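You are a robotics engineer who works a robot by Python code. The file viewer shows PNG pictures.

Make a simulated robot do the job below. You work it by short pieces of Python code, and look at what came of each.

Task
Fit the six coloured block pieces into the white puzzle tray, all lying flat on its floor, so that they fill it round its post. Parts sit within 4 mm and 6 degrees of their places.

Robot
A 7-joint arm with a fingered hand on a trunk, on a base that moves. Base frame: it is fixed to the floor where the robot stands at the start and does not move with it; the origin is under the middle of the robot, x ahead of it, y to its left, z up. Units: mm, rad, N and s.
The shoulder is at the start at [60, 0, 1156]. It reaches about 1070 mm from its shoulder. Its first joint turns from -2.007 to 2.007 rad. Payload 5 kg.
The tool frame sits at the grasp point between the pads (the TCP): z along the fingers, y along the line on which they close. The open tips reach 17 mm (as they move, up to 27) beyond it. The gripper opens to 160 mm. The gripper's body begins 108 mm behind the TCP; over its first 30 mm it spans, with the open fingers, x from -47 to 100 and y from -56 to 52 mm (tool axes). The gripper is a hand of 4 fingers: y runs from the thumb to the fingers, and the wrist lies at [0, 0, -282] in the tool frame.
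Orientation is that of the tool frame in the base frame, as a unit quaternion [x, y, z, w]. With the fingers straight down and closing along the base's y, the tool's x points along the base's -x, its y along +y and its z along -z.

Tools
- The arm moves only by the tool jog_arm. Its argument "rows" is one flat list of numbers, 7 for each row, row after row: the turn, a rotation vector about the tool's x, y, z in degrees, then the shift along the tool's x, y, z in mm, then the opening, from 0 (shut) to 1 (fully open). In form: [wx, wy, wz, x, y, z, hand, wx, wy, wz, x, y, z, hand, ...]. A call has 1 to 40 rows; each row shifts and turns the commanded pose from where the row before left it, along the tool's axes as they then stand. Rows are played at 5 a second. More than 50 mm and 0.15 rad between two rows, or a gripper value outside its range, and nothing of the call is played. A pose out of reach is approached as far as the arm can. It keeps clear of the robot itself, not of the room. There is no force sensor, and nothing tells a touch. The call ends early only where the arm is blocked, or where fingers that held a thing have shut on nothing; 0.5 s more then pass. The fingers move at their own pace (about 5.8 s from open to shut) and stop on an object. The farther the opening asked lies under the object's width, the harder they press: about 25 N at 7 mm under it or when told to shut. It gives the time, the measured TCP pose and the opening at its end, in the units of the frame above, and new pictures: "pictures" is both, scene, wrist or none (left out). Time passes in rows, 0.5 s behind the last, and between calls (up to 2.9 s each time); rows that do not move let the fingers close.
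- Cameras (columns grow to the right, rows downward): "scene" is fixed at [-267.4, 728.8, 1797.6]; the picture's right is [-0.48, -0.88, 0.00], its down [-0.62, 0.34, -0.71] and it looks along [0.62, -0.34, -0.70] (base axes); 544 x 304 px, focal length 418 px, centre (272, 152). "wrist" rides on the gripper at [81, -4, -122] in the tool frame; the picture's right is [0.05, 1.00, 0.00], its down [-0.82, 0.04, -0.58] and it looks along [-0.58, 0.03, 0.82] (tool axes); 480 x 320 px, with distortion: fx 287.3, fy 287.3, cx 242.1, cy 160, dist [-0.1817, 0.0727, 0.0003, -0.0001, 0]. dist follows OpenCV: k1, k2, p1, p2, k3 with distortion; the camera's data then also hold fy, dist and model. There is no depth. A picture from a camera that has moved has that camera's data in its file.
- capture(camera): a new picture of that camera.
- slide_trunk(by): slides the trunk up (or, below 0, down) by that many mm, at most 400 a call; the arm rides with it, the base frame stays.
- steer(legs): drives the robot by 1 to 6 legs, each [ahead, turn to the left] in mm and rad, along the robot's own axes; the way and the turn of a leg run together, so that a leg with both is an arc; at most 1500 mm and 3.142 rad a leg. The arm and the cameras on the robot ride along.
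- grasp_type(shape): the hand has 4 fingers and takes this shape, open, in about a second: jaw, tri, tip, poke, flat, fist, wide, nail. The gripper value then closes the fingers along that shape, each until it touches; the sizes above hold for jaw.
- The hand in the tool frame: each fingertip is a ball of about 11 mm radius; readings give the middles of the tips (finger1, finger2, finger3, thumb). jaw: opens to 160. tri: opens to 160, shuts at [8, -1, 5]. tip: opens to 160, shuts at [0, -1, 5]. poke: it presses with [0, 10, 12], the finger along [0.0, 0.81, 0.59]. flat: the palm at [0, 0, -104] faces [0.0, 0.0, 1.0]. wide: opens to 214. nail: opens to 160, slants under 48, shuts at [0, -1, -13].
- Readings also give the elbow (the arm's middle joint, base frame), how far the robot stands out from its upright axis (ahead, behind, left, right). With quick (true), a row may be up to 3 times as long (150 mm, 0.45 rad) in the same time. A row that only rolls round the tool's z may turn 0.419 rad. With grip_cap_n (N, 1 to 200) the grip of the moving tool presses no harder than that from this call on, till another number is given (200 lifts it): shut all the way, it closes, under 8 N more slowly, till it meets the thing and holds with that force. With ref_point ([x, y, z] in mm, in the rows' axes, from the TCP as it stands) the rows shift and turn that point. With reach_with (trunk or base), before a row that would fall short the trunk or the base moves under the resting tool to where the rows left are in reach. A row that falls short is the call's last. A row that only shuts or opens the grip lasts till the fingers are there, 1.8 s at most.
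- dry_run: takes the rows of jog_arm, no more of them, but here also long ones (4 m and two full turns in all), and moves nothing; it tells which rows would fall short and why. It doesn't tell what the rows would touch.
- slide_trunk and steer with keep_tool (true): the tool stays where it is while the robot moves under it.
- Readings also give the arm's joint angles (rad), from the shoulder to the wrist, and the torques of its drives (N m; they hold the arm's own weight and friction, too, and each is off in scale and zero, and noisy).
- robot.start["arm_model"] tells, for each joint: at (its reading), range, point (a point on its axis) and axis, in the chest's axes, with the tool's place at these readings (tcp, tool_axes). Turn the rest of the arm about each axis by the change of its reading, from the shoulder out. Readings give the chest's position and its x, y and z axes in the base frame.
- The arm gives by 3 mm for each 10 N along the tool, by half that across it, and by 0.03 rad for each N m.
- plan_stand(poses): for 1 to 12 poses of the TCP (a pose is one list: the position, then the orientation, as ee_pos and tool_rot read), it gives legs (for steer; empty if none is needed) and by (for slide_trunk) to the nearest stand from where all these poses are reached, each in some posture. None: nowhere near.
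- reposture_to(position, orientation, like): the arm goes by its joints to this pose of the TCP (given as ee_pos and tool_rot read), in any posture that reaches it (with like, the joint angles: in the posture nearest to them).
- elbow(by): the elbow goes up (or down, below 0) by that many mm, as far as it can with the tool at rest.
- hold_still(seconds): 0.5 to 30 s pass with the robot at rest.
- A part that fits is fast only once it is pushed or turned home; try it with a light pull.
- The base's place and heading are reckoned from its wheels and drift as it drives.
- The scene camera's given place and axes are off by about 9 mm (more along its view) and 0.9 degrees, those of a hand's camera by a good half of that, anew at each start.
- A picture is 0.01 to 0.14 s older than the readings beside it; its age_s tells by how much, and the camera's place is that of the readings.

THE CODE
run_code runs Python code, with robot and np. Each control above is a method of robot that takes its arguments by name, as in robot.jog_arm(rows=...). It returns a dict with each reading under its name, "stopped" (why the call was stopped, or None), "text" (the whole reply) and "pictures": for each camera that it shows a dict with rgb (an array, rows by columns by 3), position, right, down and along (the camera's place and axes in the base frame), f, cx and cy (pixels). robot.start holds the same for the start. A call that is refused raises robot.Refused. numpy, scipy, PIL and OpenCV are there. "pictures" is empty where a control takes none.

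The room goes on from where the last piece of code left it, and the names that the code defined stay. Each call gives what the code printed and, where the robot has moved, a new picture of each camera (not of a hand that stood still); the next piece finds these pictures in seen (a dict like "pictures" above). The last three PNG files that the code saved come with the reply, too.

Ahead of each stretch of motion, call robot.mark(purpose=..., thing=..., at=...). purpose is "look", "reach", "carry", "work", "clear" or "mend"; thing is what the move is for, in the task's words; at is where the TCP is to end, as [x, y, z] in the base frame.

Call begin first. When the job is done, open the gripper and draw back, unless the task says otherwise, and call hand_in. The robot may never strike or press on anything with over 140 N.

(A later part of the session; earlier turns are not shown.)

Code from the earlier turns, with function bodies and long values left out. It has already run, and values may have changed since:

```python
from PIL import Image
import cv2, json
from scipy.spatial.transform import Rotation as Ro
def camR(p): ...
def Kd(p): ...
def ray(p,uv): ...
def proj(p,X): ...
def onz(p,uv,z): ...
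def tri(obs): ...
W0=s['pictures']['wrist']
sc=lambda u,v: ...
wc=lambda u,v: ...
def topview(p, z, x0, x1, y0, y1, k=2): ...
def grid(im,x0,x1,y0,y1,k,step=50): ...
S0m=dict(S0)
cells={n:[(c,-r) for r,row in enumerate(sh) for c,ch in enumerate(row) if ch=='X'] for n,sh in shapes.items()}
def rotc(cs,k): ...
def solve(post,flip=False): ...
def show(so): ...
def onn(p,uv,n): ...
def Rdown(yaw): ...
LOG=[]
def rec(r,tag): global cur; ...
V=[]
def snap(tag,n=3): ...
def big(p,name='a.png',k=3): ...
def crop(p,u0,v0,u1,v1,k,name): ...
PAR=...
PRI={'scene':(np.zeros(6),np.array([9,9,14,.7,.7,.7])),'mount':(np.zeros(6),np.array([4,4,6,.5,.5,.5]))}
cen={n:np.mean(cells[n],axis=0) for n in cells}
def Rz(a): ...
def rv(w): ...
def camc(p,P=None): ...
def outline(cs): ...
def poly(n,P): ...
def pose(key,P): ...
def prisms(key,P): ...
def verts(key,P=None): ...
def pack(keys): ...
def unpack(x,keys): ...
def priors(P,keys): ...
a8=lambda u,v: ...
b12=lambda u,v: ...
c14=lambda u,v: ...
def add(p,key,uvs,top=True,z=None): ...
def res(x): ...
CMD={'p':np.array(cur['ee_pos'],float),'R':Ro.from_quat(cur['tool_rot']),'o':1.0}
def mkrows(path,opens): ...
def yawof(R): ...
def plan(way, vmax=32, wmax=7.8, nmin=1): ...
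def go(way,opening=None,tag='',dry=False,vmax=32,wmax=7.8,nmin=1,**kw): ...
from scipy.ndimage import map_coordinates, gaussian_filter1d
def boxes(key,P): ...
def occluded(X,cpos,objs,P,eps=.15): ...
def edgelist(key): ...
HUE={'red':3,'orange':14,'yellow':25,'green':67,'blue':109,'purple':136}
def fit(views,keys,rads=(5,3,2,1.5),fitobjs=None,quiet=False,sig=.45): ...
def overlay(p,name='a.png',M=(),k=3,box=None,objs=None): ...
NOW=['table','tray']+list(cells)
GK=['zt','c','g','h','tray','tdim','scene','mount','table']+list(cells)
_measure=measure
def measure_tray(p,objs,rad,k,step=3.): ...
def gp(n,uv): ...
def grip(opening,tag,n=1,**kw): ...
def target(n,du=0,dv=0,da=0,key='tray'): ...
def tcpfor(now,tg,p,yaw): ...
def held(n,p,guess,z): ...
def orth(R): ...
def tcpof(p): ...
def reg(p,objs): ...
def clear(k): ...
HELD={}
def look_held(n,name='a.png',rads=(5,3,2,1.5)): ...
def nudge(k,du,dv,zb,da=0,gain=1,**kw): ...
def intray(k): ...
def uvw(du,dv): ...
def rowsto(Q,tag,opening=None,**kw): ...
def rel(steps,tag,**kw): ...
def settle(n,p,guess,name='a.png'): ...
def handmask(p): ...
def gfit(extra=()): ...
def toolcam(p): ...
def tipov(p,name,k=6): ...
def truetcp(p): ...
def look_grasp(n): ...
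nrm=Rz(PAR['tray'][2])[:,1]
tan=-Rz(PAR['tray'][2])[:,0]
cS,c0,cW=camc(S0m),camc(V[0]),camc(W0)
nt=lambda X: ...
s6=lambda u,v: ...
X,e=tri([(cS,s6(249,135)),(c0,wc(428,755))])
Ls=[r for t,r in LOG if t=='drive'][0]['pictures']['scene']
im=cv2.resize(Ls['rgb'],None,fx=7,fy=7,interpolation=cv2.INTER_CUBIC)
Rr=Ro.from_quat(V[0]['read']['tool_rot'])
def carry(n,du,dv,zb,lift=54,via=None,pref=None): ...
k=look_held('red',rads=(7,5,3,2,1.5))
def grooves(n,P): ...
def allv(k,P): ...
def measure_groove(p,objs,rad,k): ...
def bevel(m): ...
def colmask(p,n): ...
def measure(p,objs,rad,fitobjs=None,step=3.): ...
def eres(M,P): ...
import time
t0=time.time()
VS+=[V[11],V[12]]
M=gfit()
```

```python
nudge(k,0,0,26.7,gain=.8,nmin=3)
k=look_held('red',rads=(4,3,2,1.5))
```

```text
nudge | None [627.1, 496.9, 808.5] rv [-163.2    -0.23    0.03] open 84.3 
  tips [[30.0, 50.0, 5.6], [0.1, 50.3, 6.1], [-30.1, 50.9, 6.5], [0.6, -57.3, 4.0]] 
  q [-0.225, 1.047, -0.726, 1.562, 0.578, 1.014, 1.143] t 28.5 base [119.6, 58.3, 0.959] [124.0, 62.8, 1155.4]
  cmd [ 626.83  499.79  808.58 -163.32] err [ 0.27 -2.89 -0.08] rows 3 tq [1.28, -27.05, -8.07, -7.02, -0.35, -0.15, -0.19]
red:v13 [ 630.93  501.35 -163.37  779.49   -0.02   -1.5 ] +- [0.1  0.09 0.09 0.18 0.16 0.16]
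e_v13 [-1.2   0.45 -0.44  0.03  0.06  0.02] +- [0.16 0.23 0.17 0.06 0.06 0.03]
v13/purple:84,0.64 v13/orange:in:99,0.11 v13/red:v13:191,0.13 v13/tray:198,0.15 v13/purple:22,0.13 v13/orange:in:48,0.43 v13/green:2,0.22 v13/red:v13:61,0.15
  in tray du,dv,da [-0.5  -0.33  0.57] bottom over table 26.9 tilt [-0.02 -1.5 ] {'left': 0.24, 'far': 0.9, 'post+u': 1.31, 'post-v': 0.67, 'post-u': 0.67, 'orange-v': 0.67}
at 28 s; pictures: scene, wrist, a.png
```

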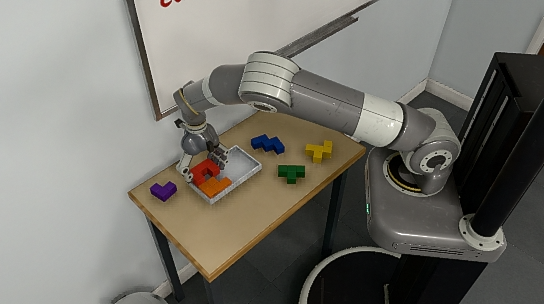

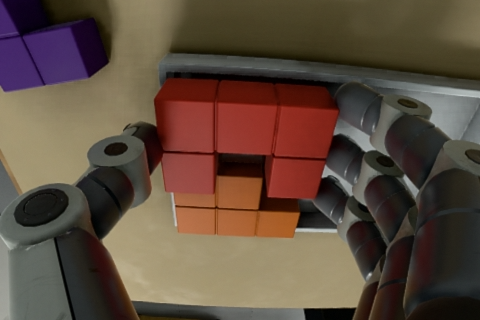

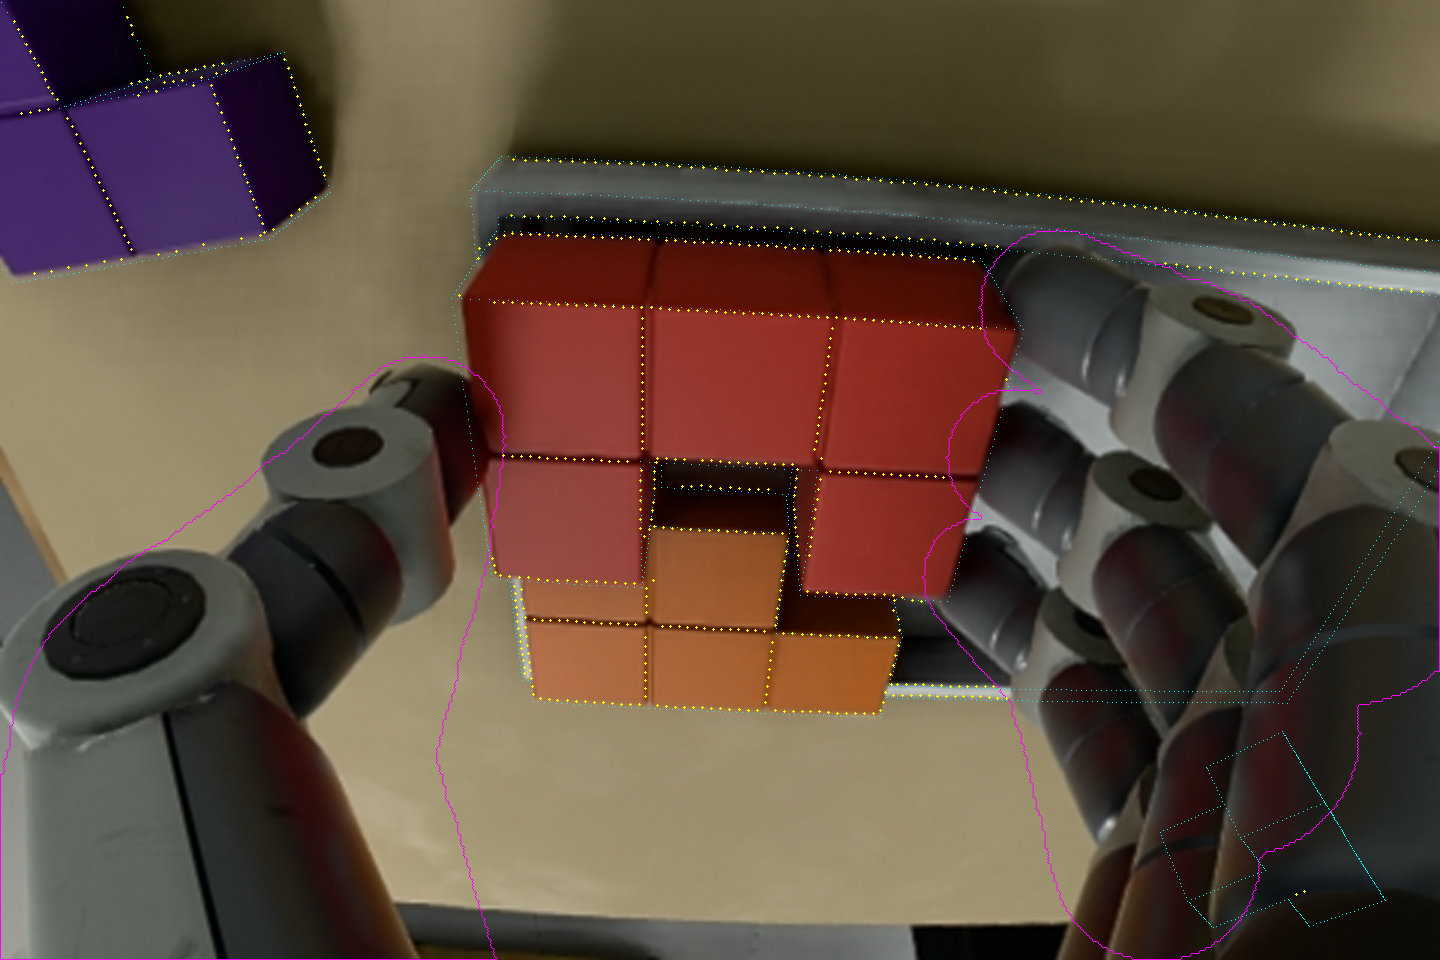

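```python
def measure_groove(p,objs,rad,k):
    c=camc(p);im=p['rgb'].astype(float);H,W=im.shape[:2];hm=handmask(p);Y=im@[.299,.587,.114];Vx=allv(k,PAR);n0=len(verts(k));I=[];T=[]
    for i in range(n0,len(Vx),2):
        if not 20<(Vx[i]-c['position'])@c['along']<330: continue
        L=min(100,np.linalg.norm(np.diff(proj(c,Vx[[i,i+1]]),axis=0)))
        if L>10: t=np.linspace(3/L,1-3/L,int(L/3));I+=[i]*len(t);T+=list(t)
    if not I:return []
    I=np.array(I);J=I+1;T=np.array(T)[:,None];X=Vx[I]*(1-T)+Vx[J]*T;D=Vx[J]-Vx[I];D/=np.linalg.norm(D,axis=1)[:,None]
    uv=proj(c,X);tg=proj(c,X+D*.5)-uv;tg/=np.linalg.norm(tg,axis=1)[:,None];nn=np.c_[-tg[:,1],tg[:,0]]
    d=X-c['position'];ok=(d@c['along']/np.linalg.norm(d,axis=1)>.62)&(uv[:,0]>7)&(uv[:,0]<W-8)&(uv[:,1]>7)&(uv[:,1]<H-8)
    for sh in([0,0,1],[3,0,1],[-3,0,1],[0,3,1],[0,-3,1]): ok&=~occluded(X+sh,c['position'],objs,PAR)
    ui=np.clip(uv.round().astype(int),0,[W-1,H-1]);ok&=~hm[ui[:,1],ui[:,0]];ok&=cv2.dilate(colmask(p,k.split(':')[0]).astype(np.uint8),np.ones((5,5)))[ui[:,1],ui[:,0]]>0;idx=np.where(ok)[0]
    if len(idx)==0:return []
    sg=float(np.clip(1.0*287/np.median(d[idx]@c['along']),.8,2.2));ss=np.arange(-rad-8,rad+8.01,.25)
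    pr=sum(map_coordinates(Y,[(uv[idx,a,None]+nn[idx,a,None]*ss+tg[idx,a,None]*w) for a in(1,0)],order=3,mode='nearest') for w in(-1,0,1))/3
    G=gaussian_filter1d(pr-pr.mean(1)[:,None],4*sg,axis=1,order=2)*16*sg*sg;Gw=G*np.exp(-.5*(ss/(rad*.9))**2)
    pk=np.zeros_like(G,bool);pk[:,1:-1]=(G[:,1:-1]>G[:,:-2])&(G[:,1:-1]>=G[:,2:]);pk[:,abs(ss)>rad]=False
    m=(Gw*pk).argmax(1);ar=np.arange(len(m));good=pk[ar,m]&(G[ar,m]>1);m=np.clip(m,1,len(ss)-2)
    a,b,cc=G[ar,m-1],G[ar,m],G[ar,m+1];off=ss[m]+.25*.5*(a-cc)/(a-2*b+cc-1e-9);idx=idx[good]
    return [dict(p=p,k=k,I=I[idx],J=J[idx],T=T[idx],n=nn[idx],uv=uv[idx]+nn[idx]*off[good,None],w=.5*np.minimum(1,b[good]/3),bv=0)] if len(idx) else []
VS.append(V[13]);PRI['rb']=(np.array([1.5]),np.array([.05]));M=gfit()
for kk in('red:v11','red:v12','red:v13'):print(PAR[kk],intray(kk))
print(clear(k),intray('orange:in'),clear('orange:in'));overlay(V[13],'a.png',M)
```

```text
zt [752.57]
c [29.97]
g [0.39]
h [29.07]
tray [616.48 434.   -74.01]
tdim [ 0.69  4.72 24.43  6.6  14.18 24.09]
scene [-9.6  -2.31 -7.53 -0.81  0.09 -0.25]
mount [-1.97 -1.81 -2.09 -0.27 -0.41 -0.19]
purple [637.63 635.06 -64.25]
orange [ 412.2   518.14 -125.24]
red [460.26 397.   -74.29]
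green [ 509.58  237.73 -120.52]
yellow [ 548.71   99.78 -128.8 ]
blue [666.99 241.2  -90.71]
rb [1.53]
orange:in [ 565.75  488.94 -163.94]
[457.76 396.47 -74.55 752.67   0.38  -0.16] [  52.29 -195.89   89.46]
[ 631.57  499.21 -164.54  792.19    1.21   -0.38] [ 1.41 -0.49 -0.54]
[ 631.19  501.2  -163.55  779.62    0.08   -1.54] [-0.6  -0.32  0.46]
{'left': 0.26, 'far': 1.05, 'post+u': 1.53, 'post-v': 0.76, 'post-u': 0.62, 'orange-v': 0.82} [-0.86 -0.66  0.06] {'left': 0.18, 'near': 0.37, 'post+v': 1.83}
at 28 s; pictures: a.png
```

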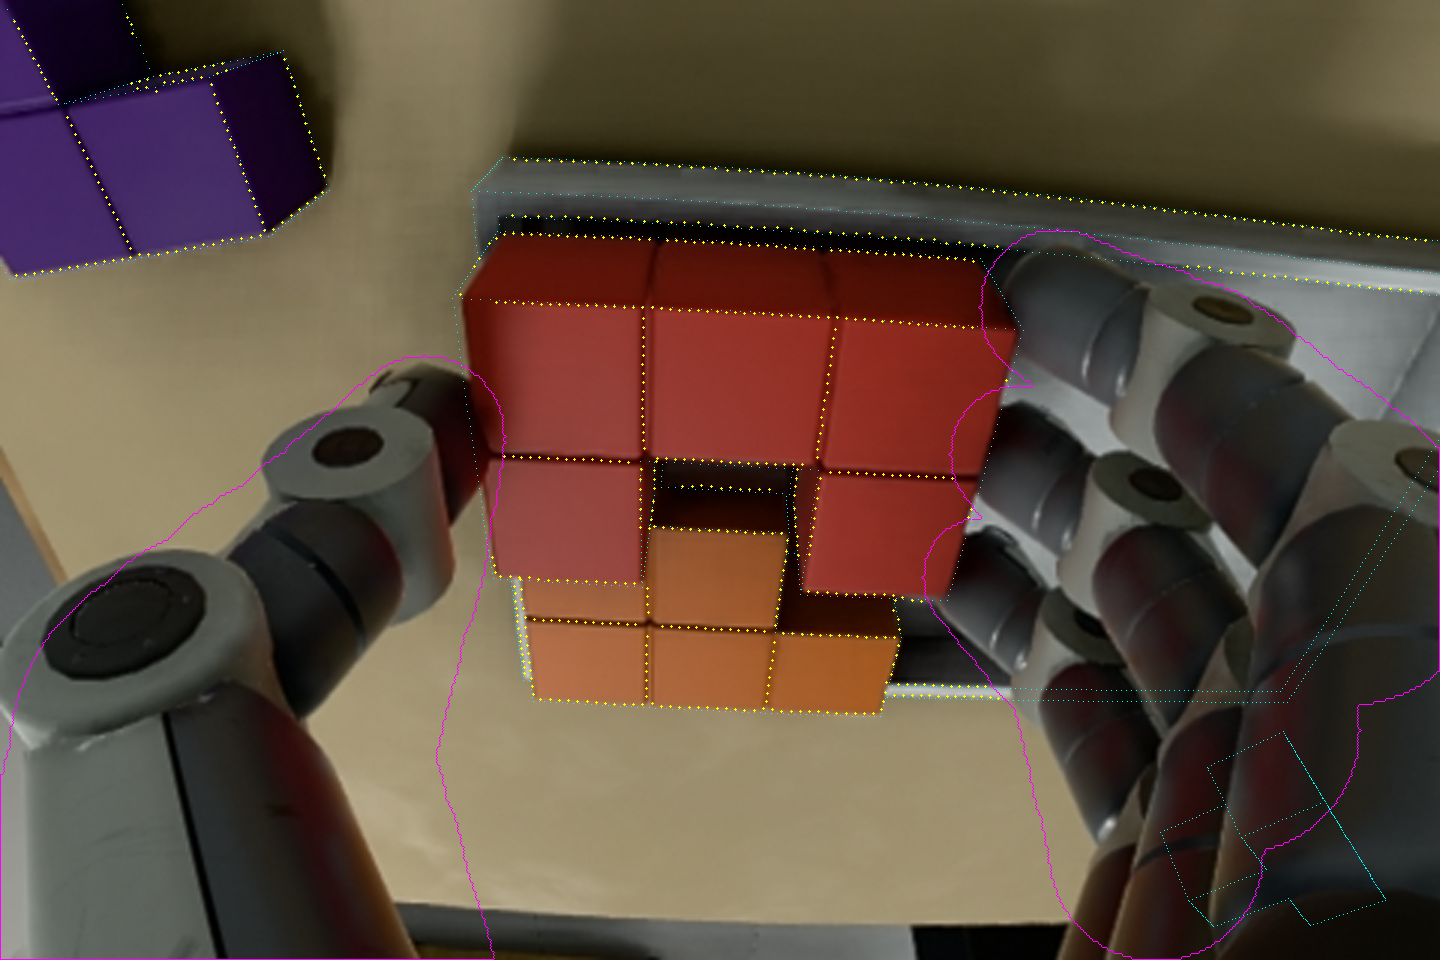

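```python
rel([(.25,.1,-2,-.2),(.25,.1,-4.5,-.2),(.2,.1,-8.5,-.2),(.1,.2,-12.7,-.2)],'insert')
k=look_held('red',rads=(4,3,2,1.5))
```

```text
insert | None [628.0, 497.4, 795.0] rv [-163.09   -0.24   -0.08] open 84.3 
  tips [[30.0, 50.0, 5.6], [0.1, 50.3, 6.1], [-30.1, 50.9, 6.5], [0.6, -57.3, 4.0]] 
  q [-0.216, 1.07, -0.716, 1.553, 0.593, 0.997, 1.143] t 29.5 base [119.6, 58.3, 0.959] [124.0, 62.8, 1155.4]
  cmd [ 627.05  499.75  795.88 -163.52] err [ 0.95 -2.35 -0.88] tq [0.51, -27.93, -9.15, -6.49, -0.24, -0.31, -0.11]
red:v14 [ 630.79  500.76 -163.34  765.55   -0.36   -0.8 ] +- [0.2  0.09 0.11 0.23 0.19 0.23]
e_v14 [ 1.03  0.32  0.41  0.05 -0.09 -0.04] +- [0.15 0.21 0.17 0.06 0.06 0.03]
v14/purple:102,0.32 v14/orange:in:112,0.14 v14/red:v14:144,0.14 v14/tray:180,0.14 v14/purple:17,0.51 v14/orange:in:51,0.48 v14/red:v14:62,0.45
  in tray du,dv,da [-0.29 -0.82  0.67] bottom over table 13.0 tilt [-0.36 -0.8 ] {'left': 0.48, 'far': 1.38, 'post+u': 1.11, 'post-v': 0.21, 'post-u': 0.94, 'orange-v': 0.14}
at 29 s; pictures: scene, wrist, a.png
```

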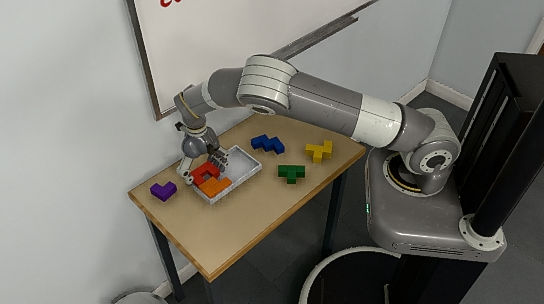

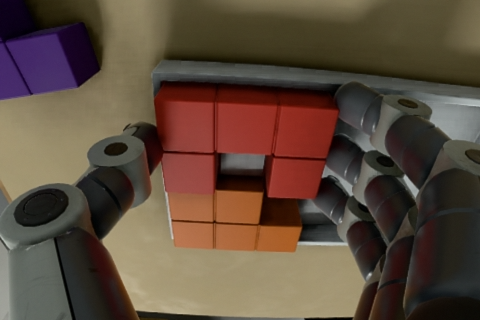

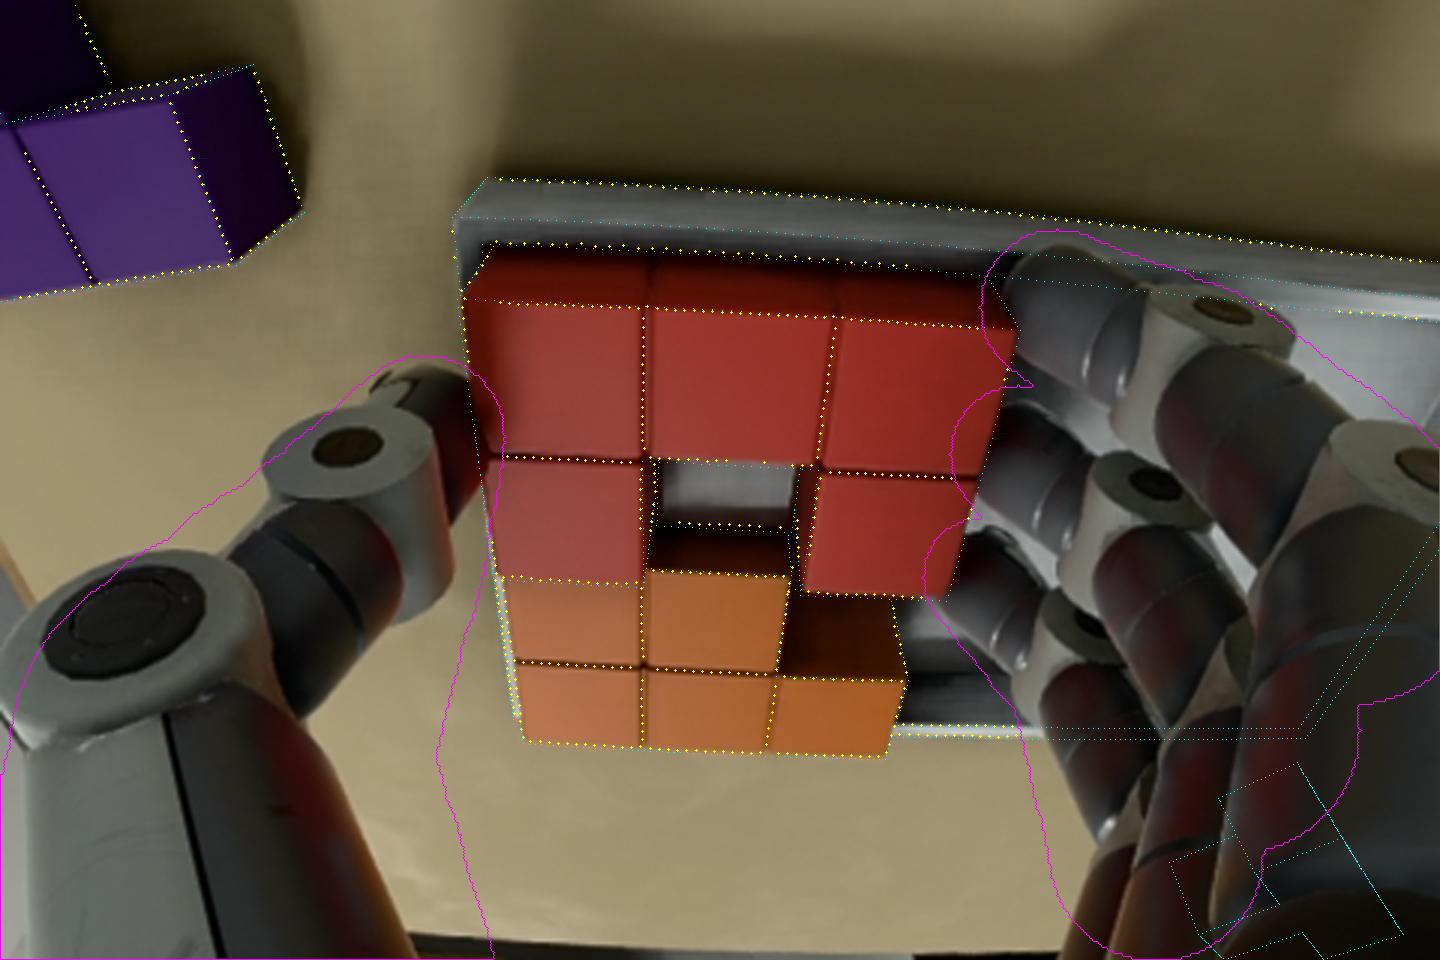

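```python
robot.mark(purpose='clear',thing='red block piece',at=[*CMD['p'][:2],835])
grip(97,'release')
p=snap('v%d'%len(V));settle('red',p,PAR[k],'b.png');VS.append(p)
G=gp('purple',(.12,-.5));print(G,nt(G))
x,y,z=CMD['p']
robot.mark(purpose='reach',thing='purple block piece',at=[G[0],G[1],782])
def goo(way,o_first,o_rest,nfirst,tag,vmax=26,wmax=7.8):
    Q=plan(way,vmax,wmax);path=[(q[:3],Rdown(q[3])) for q in Q];rows=mkrows(path,[(o_first if i<nfirst else o_rest)/160 for i in range(len(Q))])
    d=robot.dry_run(rows=rows)['text']
    if not d.startswith('every'): print(d);return
    r=robot.jog_arm(rows=rows);CMD.update(p=Q[-1,:3].copy(),R=path[-1][1],o=o_rest/160,yaw=Q[-1,3]);r['cmd']=Q[-1].copy()
    rec(r,tag);print('  cmd',Q[-1],'err',np.array(r['ee_pos'])-CMD['p'],'rows',len(Q),'elbow',r['elbow']);return r
goo([[x,y,838,CMD['yaw']],[G[0],G[1],838,PAR['purple'][2]],[G[0],G[1],815,PAR['purple'][2]]],97,74,4,'to purple')
def look_over(n):
    p=snap('v%d'%len(V));reg(p,NOW);M=fit([p],['e_'+p['tag']],quiet=True);M=fit([p],['e_'+p['tag'],n],rads=(2,1.5));overlay(p,'a.png',M);print(truetcp(p));return p
p=look_over('purple')
```

```text
release | None [627.7, 497.9, 795.0] rv [-163.67    0.     -0.  ] open 96.1 
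  tips [[29.9, 60.3, 6.4], [0.1, 58.9, 6.9], [-29.5, 57.8, 7.3], [0.3, -62.1, 3.4]] 
  q [-0.215, 1.07, -0.714, 1.55, 0.593, 1.002, 1.147] t 30.6 base [119.6, 58.3, 0.959] [123.9, 62.7, 1155.4]
  err [ 0.65 -1.85 -0.88] tq [1.79, -27.45, -8.49, -6.99, -0.15, -0.18, -0.17]
red:in [ 630.47  501.37 -163.85] +- [0.08 0.07 0.11]
e_v15 [ 1.02 -0.46 -0.06 -0.09 -0.05  0.05] +- [0.14 0.2  0.13 0.06 0.06 0.03]
v15/purple:96,0.23 v15/orange:in:135,0.18 v15/red:in:184,0.23 v15/tray:186,0.15 v15/purple:18,0.31 v15/orange:in:52,0.38 v15/red:in:65,0.37
[-0.96 -0.96  0.15] {'left': 0.04, 'far': 1.91, 'post+u': 2.07, 'post-v': 0.2, 'post-u': 0.24, 'orange-v': 0.4}
[639.35 642.99 752.57] [[791.99 441.54 752.57]]
to purple | None [640.1, 641.2, 814.6] rv [-64.17   0.    -0.  ] open 73.2 
  tips [[30.4, 46.4, 7.5], [0.4, 46.5, 6.3], [-30.2, 47.7, 6.6], [-0.2, -48.7, 3.7]] 
  q [-0.038, 1.161, -0.333, 1.026, 0.04, 1.182, -0.115] t 34.5 base [119.6, 58.3, 0.959] [123.8, 62.6, 1155.4]
  cmd [639.35 642.99 815.   -64.25] err [ 0.75 -1.79 -0.4 ] rows 17 elbow [370.4, 416.9, 1275.9]
e_v16 [ 0.11  0.83 -0.84  0.   -0.09  0.18] +- [0.33 0.35 0.22 0.06 0.08 0.06]
purple [636.71 636.25 -63.98] +- [0.2  0.21 0.13]
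v16/purple:145,0.16 v16/red:in:24,0.33 v16/tray:168,0.38 v16/purple:27,0.46 v16/red:in:25,0.29
[641.54 641.53 814.18 -64.03  -0.2    0.01]
at 34 s; pictures: scene, wrist, b.png, a.png
```

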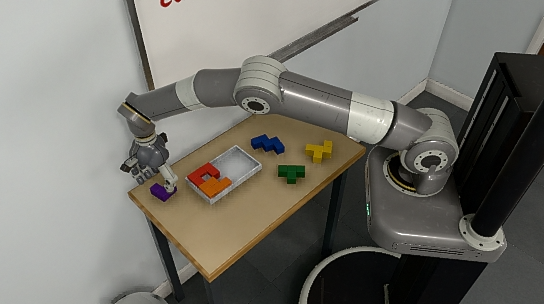

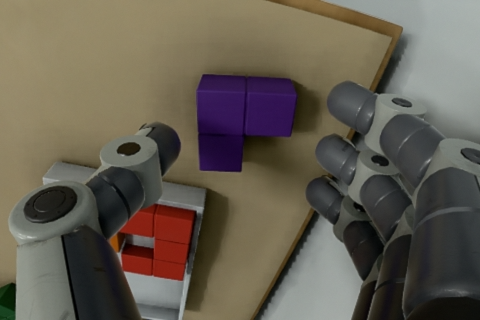

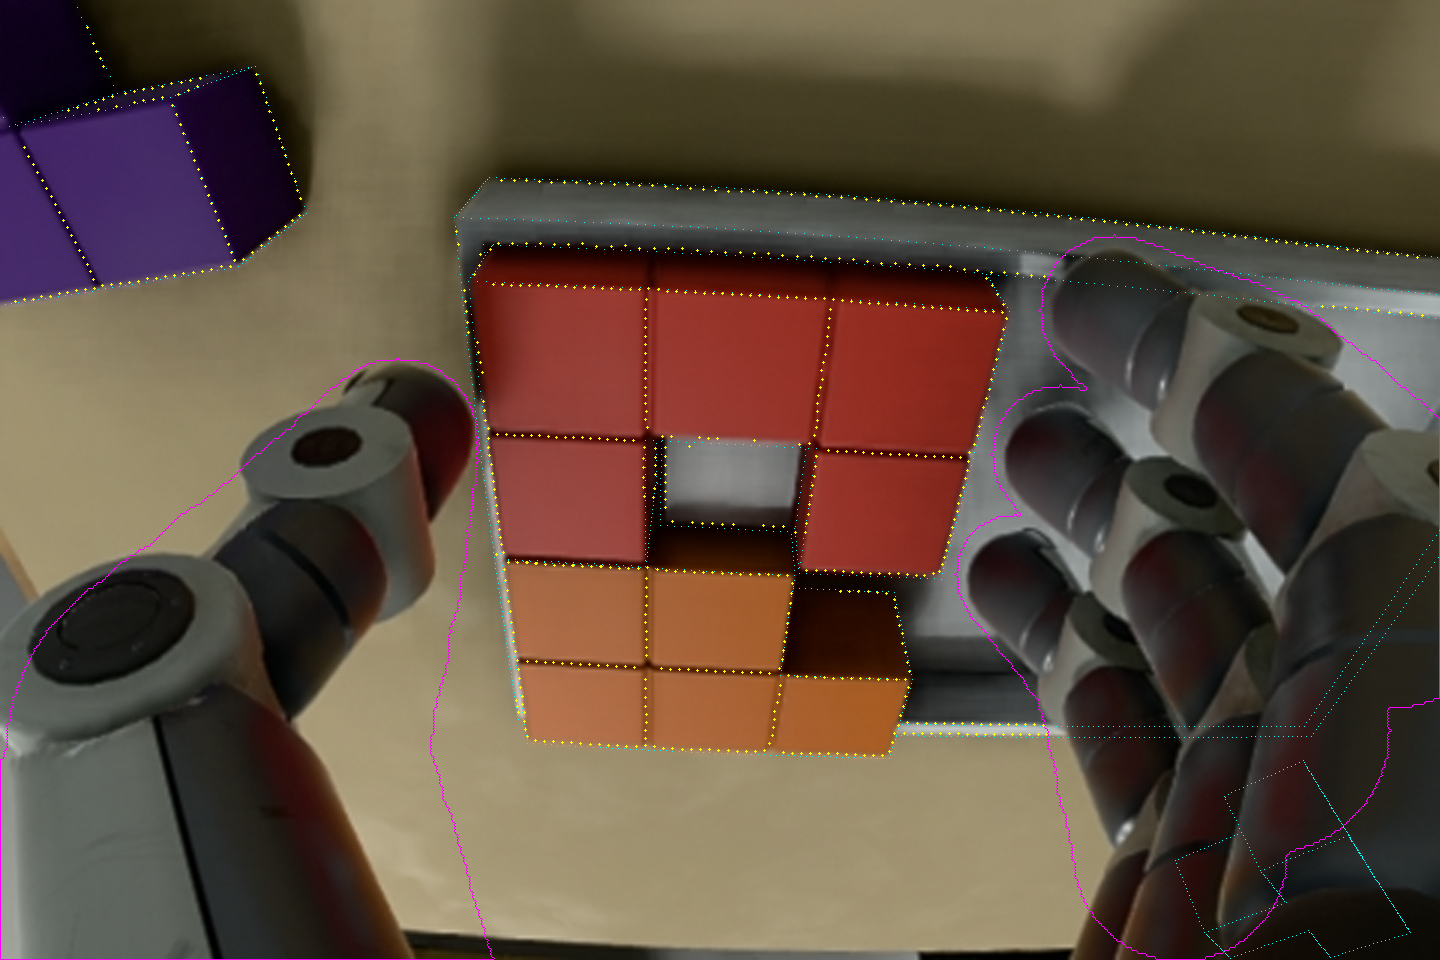

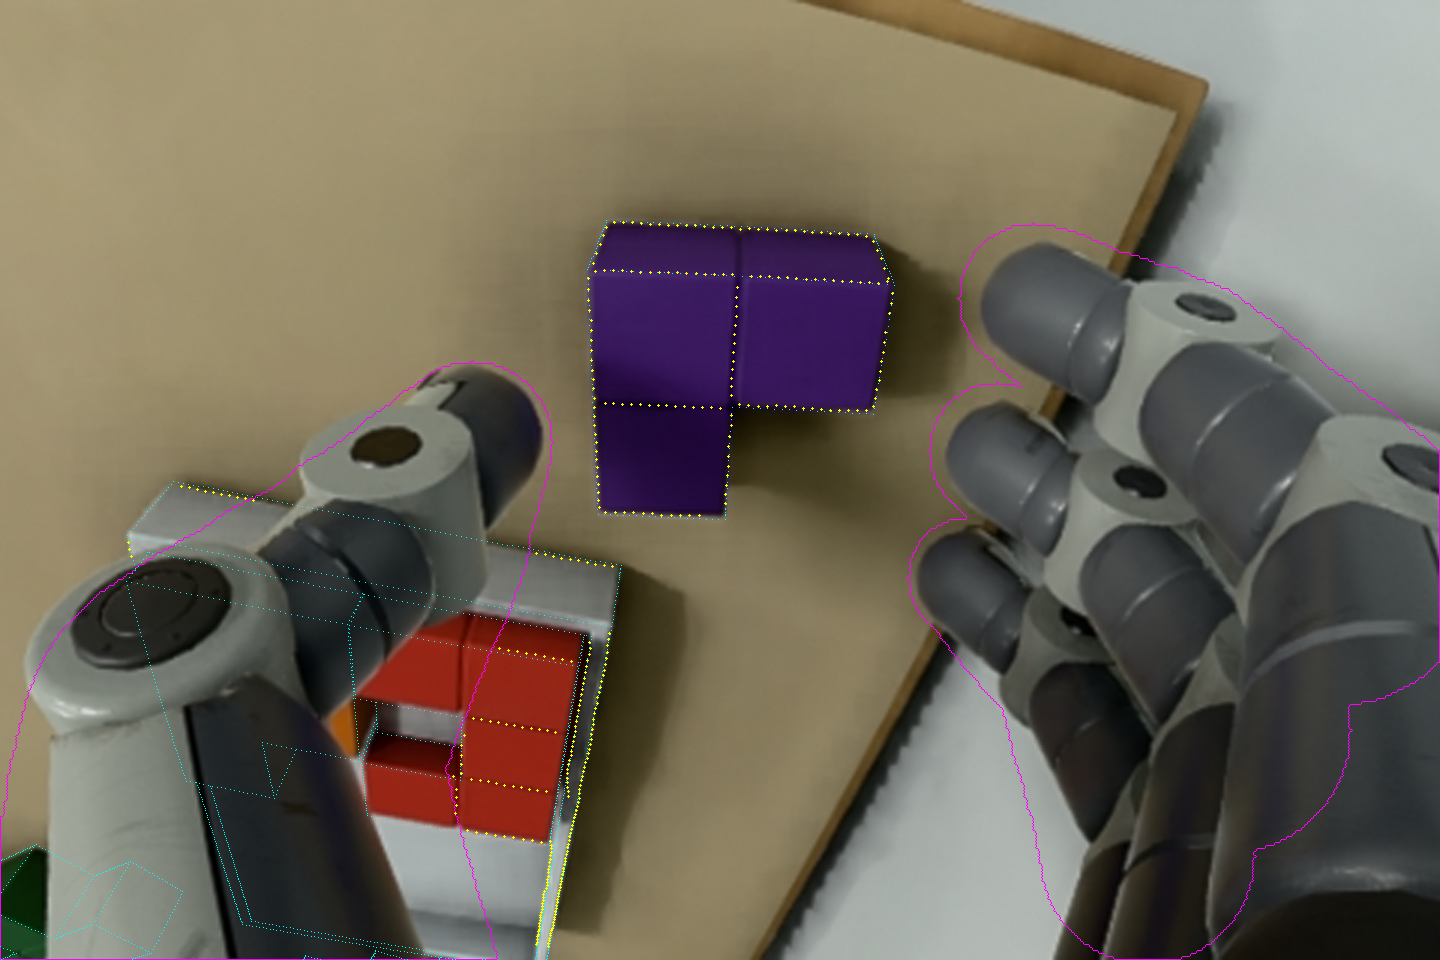

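```python
def descend(n,uv,yawoff,zc=783,gain=.75,p=None):
    G=gp(n,uv);tt=truetcp(p or V[-1]);e=tt[:2]-CMD['p'][:2]
    return go([[G[0]-e[0]*gain,G[1]-e[1]*gain,zc,PAR[n][2]+yawoff]],tag='down',vmax=18)
descend('purple',(.12,-.47),0)
grip(49,'close',grip_cap_n=12)
k=look_grasp('purple')
```

```text
down | None [638.9, 641.9, 782.7] rv [-64.17   0.    -0.  ] open 73.2 
  tips [[30.4, 46.4, 7.5], [0.4, 46.5, 6.3], [-30.2, 47.7, 6.6], [-0.2, -48.7, 3.7]] 
  q [-0.031, 1.216, -0.323, 1.002, 0.056, 1.141, -0.099] t 35.7 base [119.6, 58.3, 0.959] [123.8, 62.7, 1155.4]
  cmd [637.57 645.68 783.   -63.98] err [ 1.33 -3.78 -0.3 ] rows 4 tq [1.79, -32.83, -4.03, -10.41, -0.15, -0.2, -0.06]
close | None [639.0, 641.9, 783.2] rv [-64.17  -0.06   0.1 ] open 51.0 
  tips [[29.1, 31.5, 5.1], [0.6, 41.9, 7.2], [-29.8, 32.4, 5.1], [0.4, -36.8, 3.3]] 
  q [-0.033, 1.215, -0.323, 1.004, 0.058, 1.14, -0.098] t 37.2 base [119.6, 58.3, 0.959] [123.9, 62.7, 1155.4]
  err [ 1.43 -3.78  0.2 ] tq [1.11, -32.87, -3.95, -9.85, -0.08, -0.46, -0.09]
purple:v17 [641.82 638.92 -64.14 753.32  -0.31   0.35] +- [0.26 0.39 0.21 0.31 0.24 0.37]
e_v17 [-0.1   0.01 -0.46 -0.04 -0.01  0.07] +- [0.34 0.43 0.36 0.07 0.09 0.07]
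v17/red:in:8,0.32 v17/purple:v17:124,0.22 v17/tray:88,0.40 v17/red:in:15,0.32 v17/purple:v17:32,0.60
[636.71 636.25 -63.98] [640.72 643.31 782.56 -64.16  -0.28   0.06]
at 37 s; pictures: scene, wrist, a.png
```

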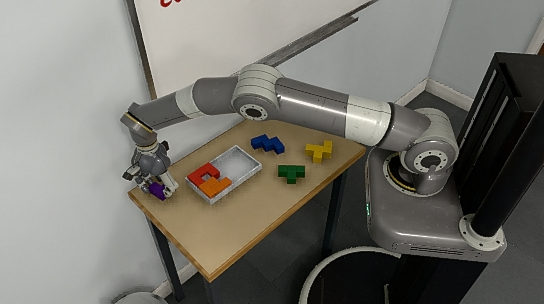

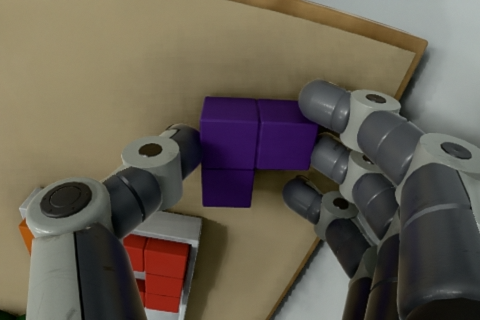

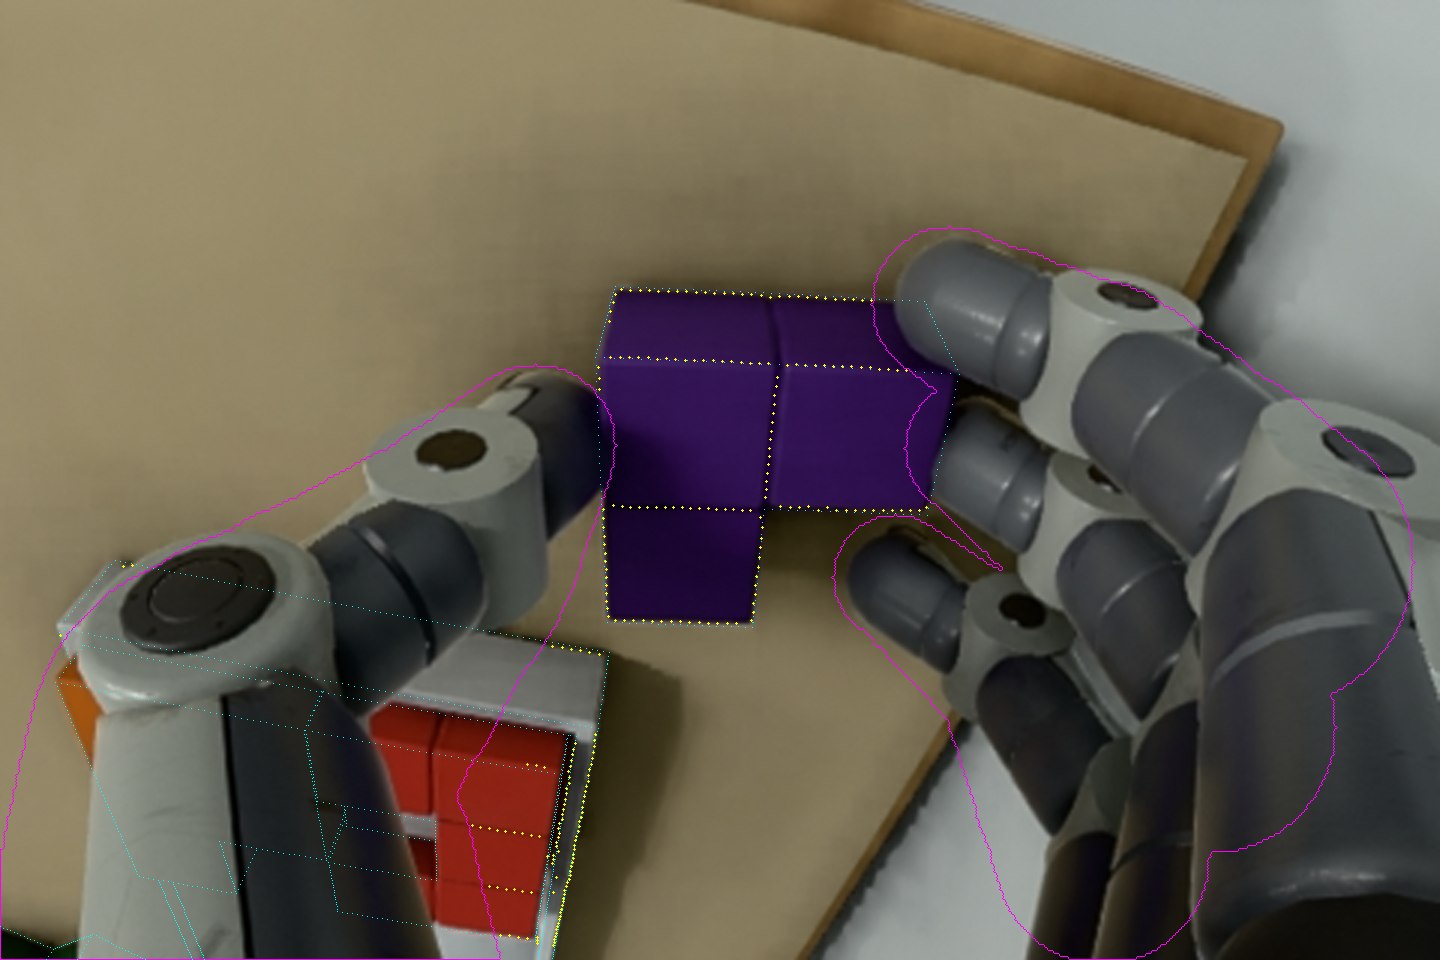

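```python
carry('purple',-2.5,2.5,29,lift=56,pref=np.array([.8,-1.5]))
k=look_held('purple',rads=(7,5,3,2,1.5))
```

```text
carry | None [602.2, 351.7, 810.6] rv [15.98 -0.02 -0.11] open 50.4 
  tips [[30.1, 34.1, 5.9], [-0.8, 41.2, 7.2], [-29.5, 34.5, 6.1], [-0.4, -37.7, 4.6]] 
  q [0.475, 0.719, 0.014, 1.934, -0.169, 0.567, -1.478] t 40.9 base [119.6, 58.3, 0.959] [124.4, 63.5, 1156.5]
  cmd [601.29 351.81 812.    15.98] err [ 0.91 -0.11 -1.4 ] rows 16 tq [1.06, -24.66, -0.71, -6.83, -0.07, -0.21, -0.08]
purple:v18 [607.55 349.76  15.48 780.17  -0.77   0.36] +- [0.15 0.18 0.2  0.23 0.43 0.23]
e_v18 [-1.11  0.58  0.03  0.2   0.03  0.01] +- [0.18 0.21 0.2  0.05 0.07 0.03]
v18/orange:in:26,0.81 v18/blue:163,0.26 v18/purple:v18:130,0.18 v18/tray:221,0.18 v18/orange:in:10,1.19 v18/blue:28,0.98 v18/purple:v18:32,0.74
  in tray du,dv,da [-1.4   3.16 -0.52] bottom over table 27.6 tilt [-0.77  0.36] {'right': 2.16, 'near': 4.02}
at 41 s; pictures: scene, wrist, a.png
```

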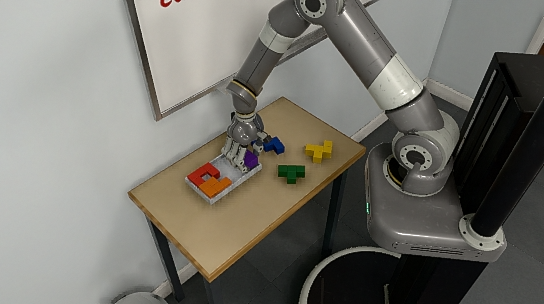

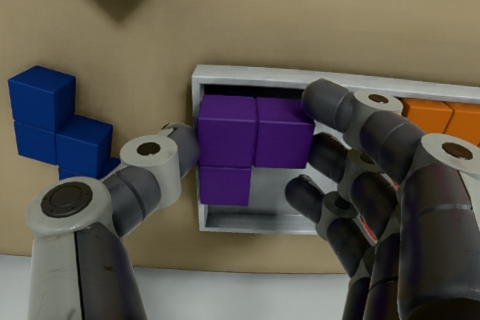

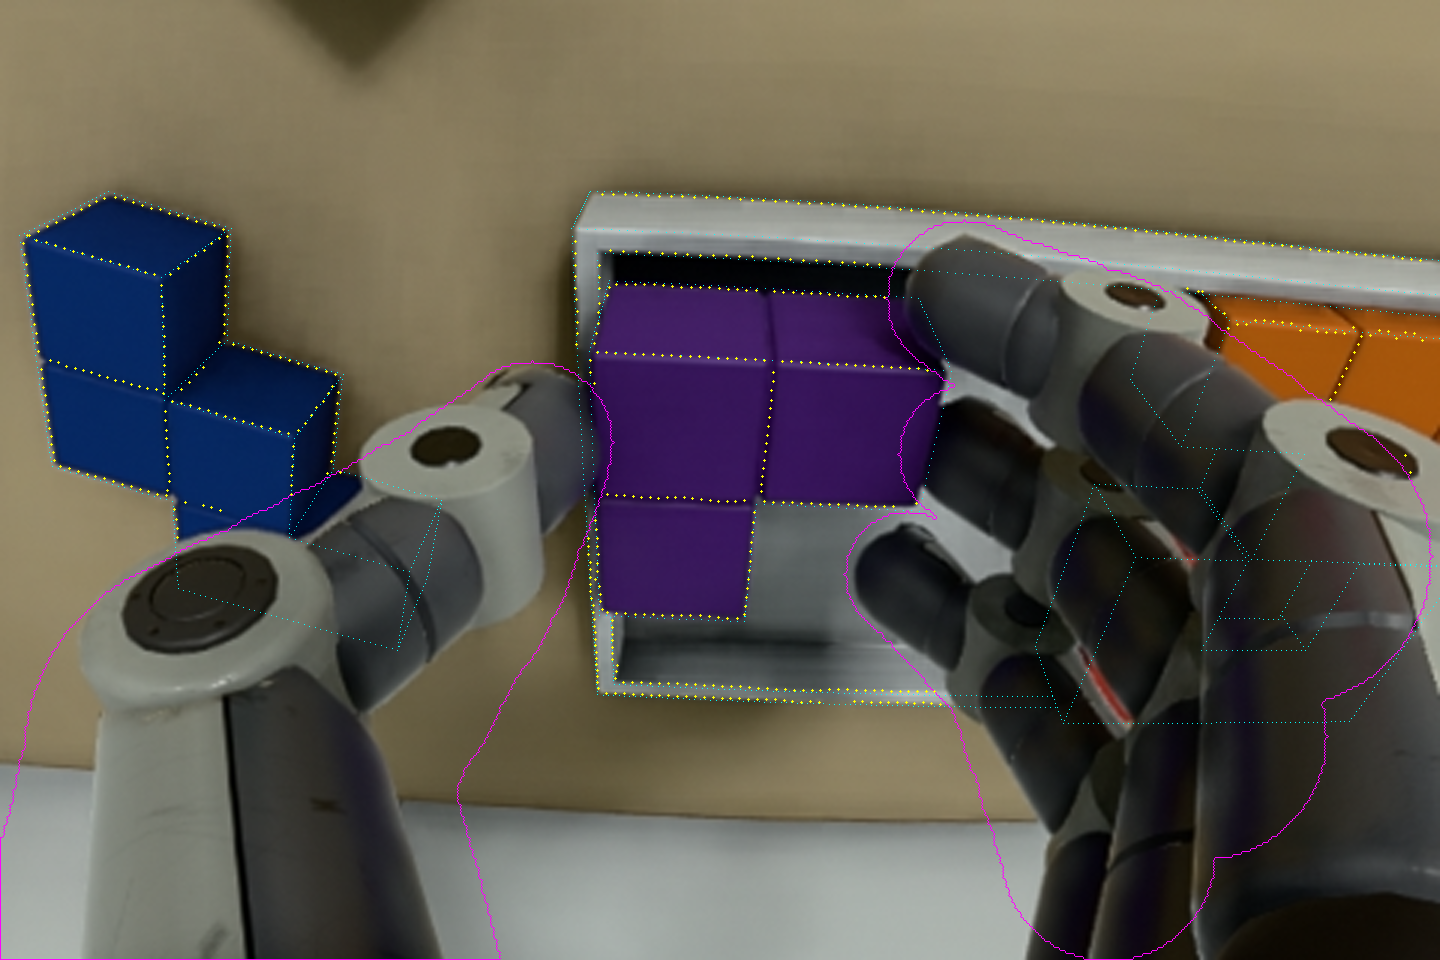

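```python
rel([(0,-.8,-3.5,.2),(.4,-1.8,-7.5,.35),(1.3,-3,-11.5,.35),(1.8,-3.5,-14.4,.35)],'insert')
k=look_held('purple',rads=(4,3,2,1.5))
```

```text
insert | None [599.0, 347.3, 797.6] rv [16.44  0.   -0.  ] open 50.6 
  tips [[30.1, 34.1, 5.9], [-0.8, 41.2, 7.2], [-29.5, 34.5, 6.1], [-0.4, -37.7, 4.6]] 
  q [0.48, 0.742, 0.016, 1.943, -0.166, 0.531, -1.475] t 42.2 base [119.6, 58.3, 0.959] [124.4, 63.3, 1156.5]
  cmd [598.42 349.12 797.6   16.33] err [ 0.58 -1.82  0.  ] tq [1.85, -24.37, -0.47, -6.41, -0.1, -0.18, -0.12]
purple:v19 [603.96 347.    15.42 767.75  -0.35   0.23] +- [0.44 0.26 0.19 0.5  0.48 0.31]
e_v19 [-0.45 -1.37  0.02 -0.01 -0.03  0.05] +- [0.18 0.21 0.24 0.05 0.07 0.03]
v19/orange:in:15,0.25 v19/blue:140,0.27 v19/purple:v19:97,0.18 v19/tray:177,0.18 v19/orange:in:3,0.72 v19/blue:24,1.12 v19/purple:v19:32,0.26
  in tray du,dv,da [ 0.27 -1.05 -0.57] bottom over table 15.2 tilt [-0.35  0.23] {'right': 0.46, 'near': -0.22}
at 42 s; pictures: scene, wrist, a.png
```

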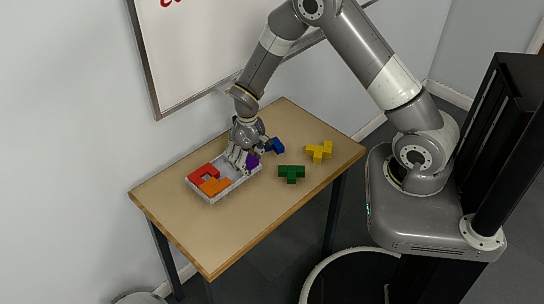

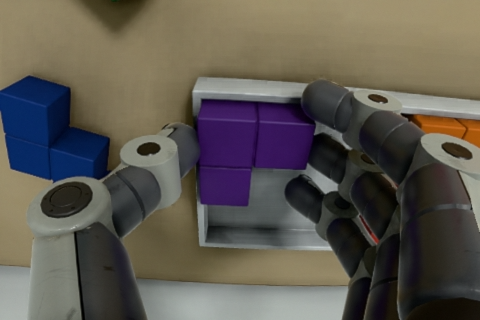

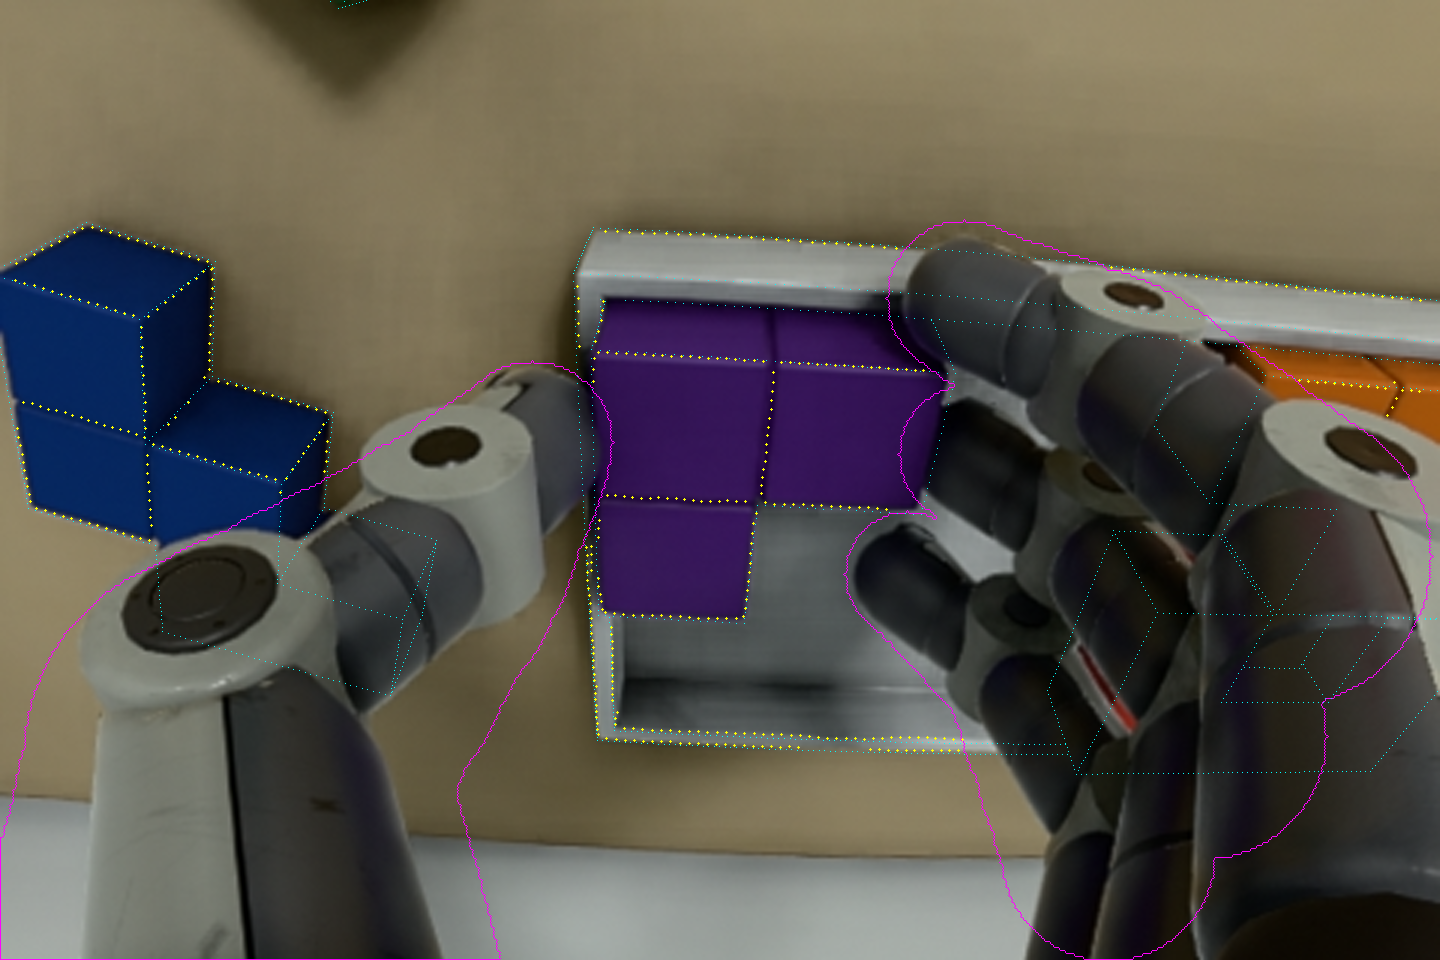

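```python
robot.mark(purpose='clear',thing='purple block piece',at=[*CMD['p'][:2],835])
grip(67,'release')
p=snap('v%d'%len(V));settle('purple',p,PAR[k],'b.png');VS.append(p)
x,y,z=CMD['p']
go([[x,y,835,CMD['yaw']]],tag='rise')
G=gp('blue',(1,-.5));print(G,nt(G))
robot.mark(purpose='reach',thing='blue block piece',at=[G[0],G[1],783])
rec(robot.grasp_type(shape='tip'),'tip');CMD['o']=1
goo([[G[0],G[1],835,PAR['blue'][2]],[G[0],G[1],815,PAR['blue'][2]]],74,74,0,'to blue')
p=look_over('blue')
```

```text
release | None [599.0, 347.0, 797.7] rv [16.44 -0.02 -0.11] open 66.4 
  tips [[30.6, 42.9, 6.1], [-0.4, 45.3, 7.0], [-29.5, 43.2, 6.1], [-0.3, -46.5, 3.5]] 
  q [0.48, 0.74, 0.016, 1.943, -0.166, 0.531, -1.475] t 43.3 base [119.6, 58.3, 0.959] [124.4, 63.2, 1156.5]
  err [ 0.58 -2.12  0.1 ] tq [1.18, -23.81, -0.33, -6.69, -0.06, -0.16, -0.1]
purple:in [604.45 347.16  15.2 ] +- [0.1  0.1  0.14]
e_v20 [-0.53 -1.42 -0.2  -0.01 -0.07  0.04] +- [0.17 0.18 0.2  0.04 0.07 0.03]
v20/purple:in:120,0.30 v20/orange:in:10,0.25 v20/blue:134,0.26 v20/tray:202,0.19 v20/purple:in:31,0.88 v20/orange:in:3,0.32 v20/blue:23,1.16
[ 0.25 -0.53 -0.79] {'right': 0.35, 'near': 0.2}
rise | None [599.4, 347.0, 834.0] rv [16.44 -0.02 -0.11] open 66.5 
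  tips [[30.6, 42.9, 6.1], [-0.4, 45.3, 7.0], [-29.5, 43.2, 6.1], [-0.3, -46.5, 3.5]] 
  q [0.482, 0.66, 0.019, 1.958, -0.185, 0.607, -1.496] t 44.6 base [119.6, 58.3, 0.959] [124.5, 63.3, 1156.4]
  cmd [598.42 349.12 835.    16.33] err [ 0.98 -2.12 -1.  ] rows 4 tq [1.72, -23.49, -0.2, -7.57, -0.08, -0.1, -0.12]
[676.05 247.09 752.57] [[717.99  50.89 752.57]]
tip | None [599.5, 347.0, 834.1] rv [16.44  0.   -0.  ] open 158.3 
  tips [[30.1, 120.3, -9.9], [-0.1, 89.2, 6.3], [-29.3, 116.9, -9.4], [0.6, -89.3, 4.7]] 
  q [0.483, 0.66, 0.019, 1.957, -0.185, 0.607, -1.496] t 45.5 base [119.6, 58.3, 0.959] [124.4, 63.2, 1156.5]
to blue | None [678.6, 245.7, 813.8] rv [-90.65   0.08  -0.24] open 73.4 
  tips [[30.3, 122.7, -13.8], [0.6, 47.0, 6.3], [-29.5, 121.1, -12.6], [0.6, -50.1, 4.5]] 
  q [0.37, 0.81, -0.424, 1.826, 0.344, 0.724, -0.333] t 49.3 base [119.6, 58.3, 0.959] [124.6, 63.2, 1156.6]
  cmd [676.05 247.09 815.   -90.71] err [ 2.55 -1.39 -1.2 ] rows 17 elbow [420.5, 268.5, 1391.1]
code12:18: RuntimeWarning: invalid value encountered in cast
  ui=np.clip(np.nan_to_num(uv).round().astype(int),0,[W-1,H-1]);ok&=~hm[ui[:,1],ui[:,0]];idx=np.where(ok)[0]
e_v21 [-0.36 -0.34 -0.48 -0.06  0.09  0.  ] +- [0.37 0.33 0.2  0.08 0.07 0.09]
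blue [667.59 241.18 -90.67] +- [0.23 0.28 0.12]
v21/green:78,0.15 v21/yellow:1,0.58 v21/blue:172,0.15 v21/tray:1,0.57 v21/green:21,0.20 v21/blue:53,0.63
[677.04 244.72 814.48 -90.71   0.03  -0.19]
at 49 s; pictures: scene, wrist, b.png, a.png
```

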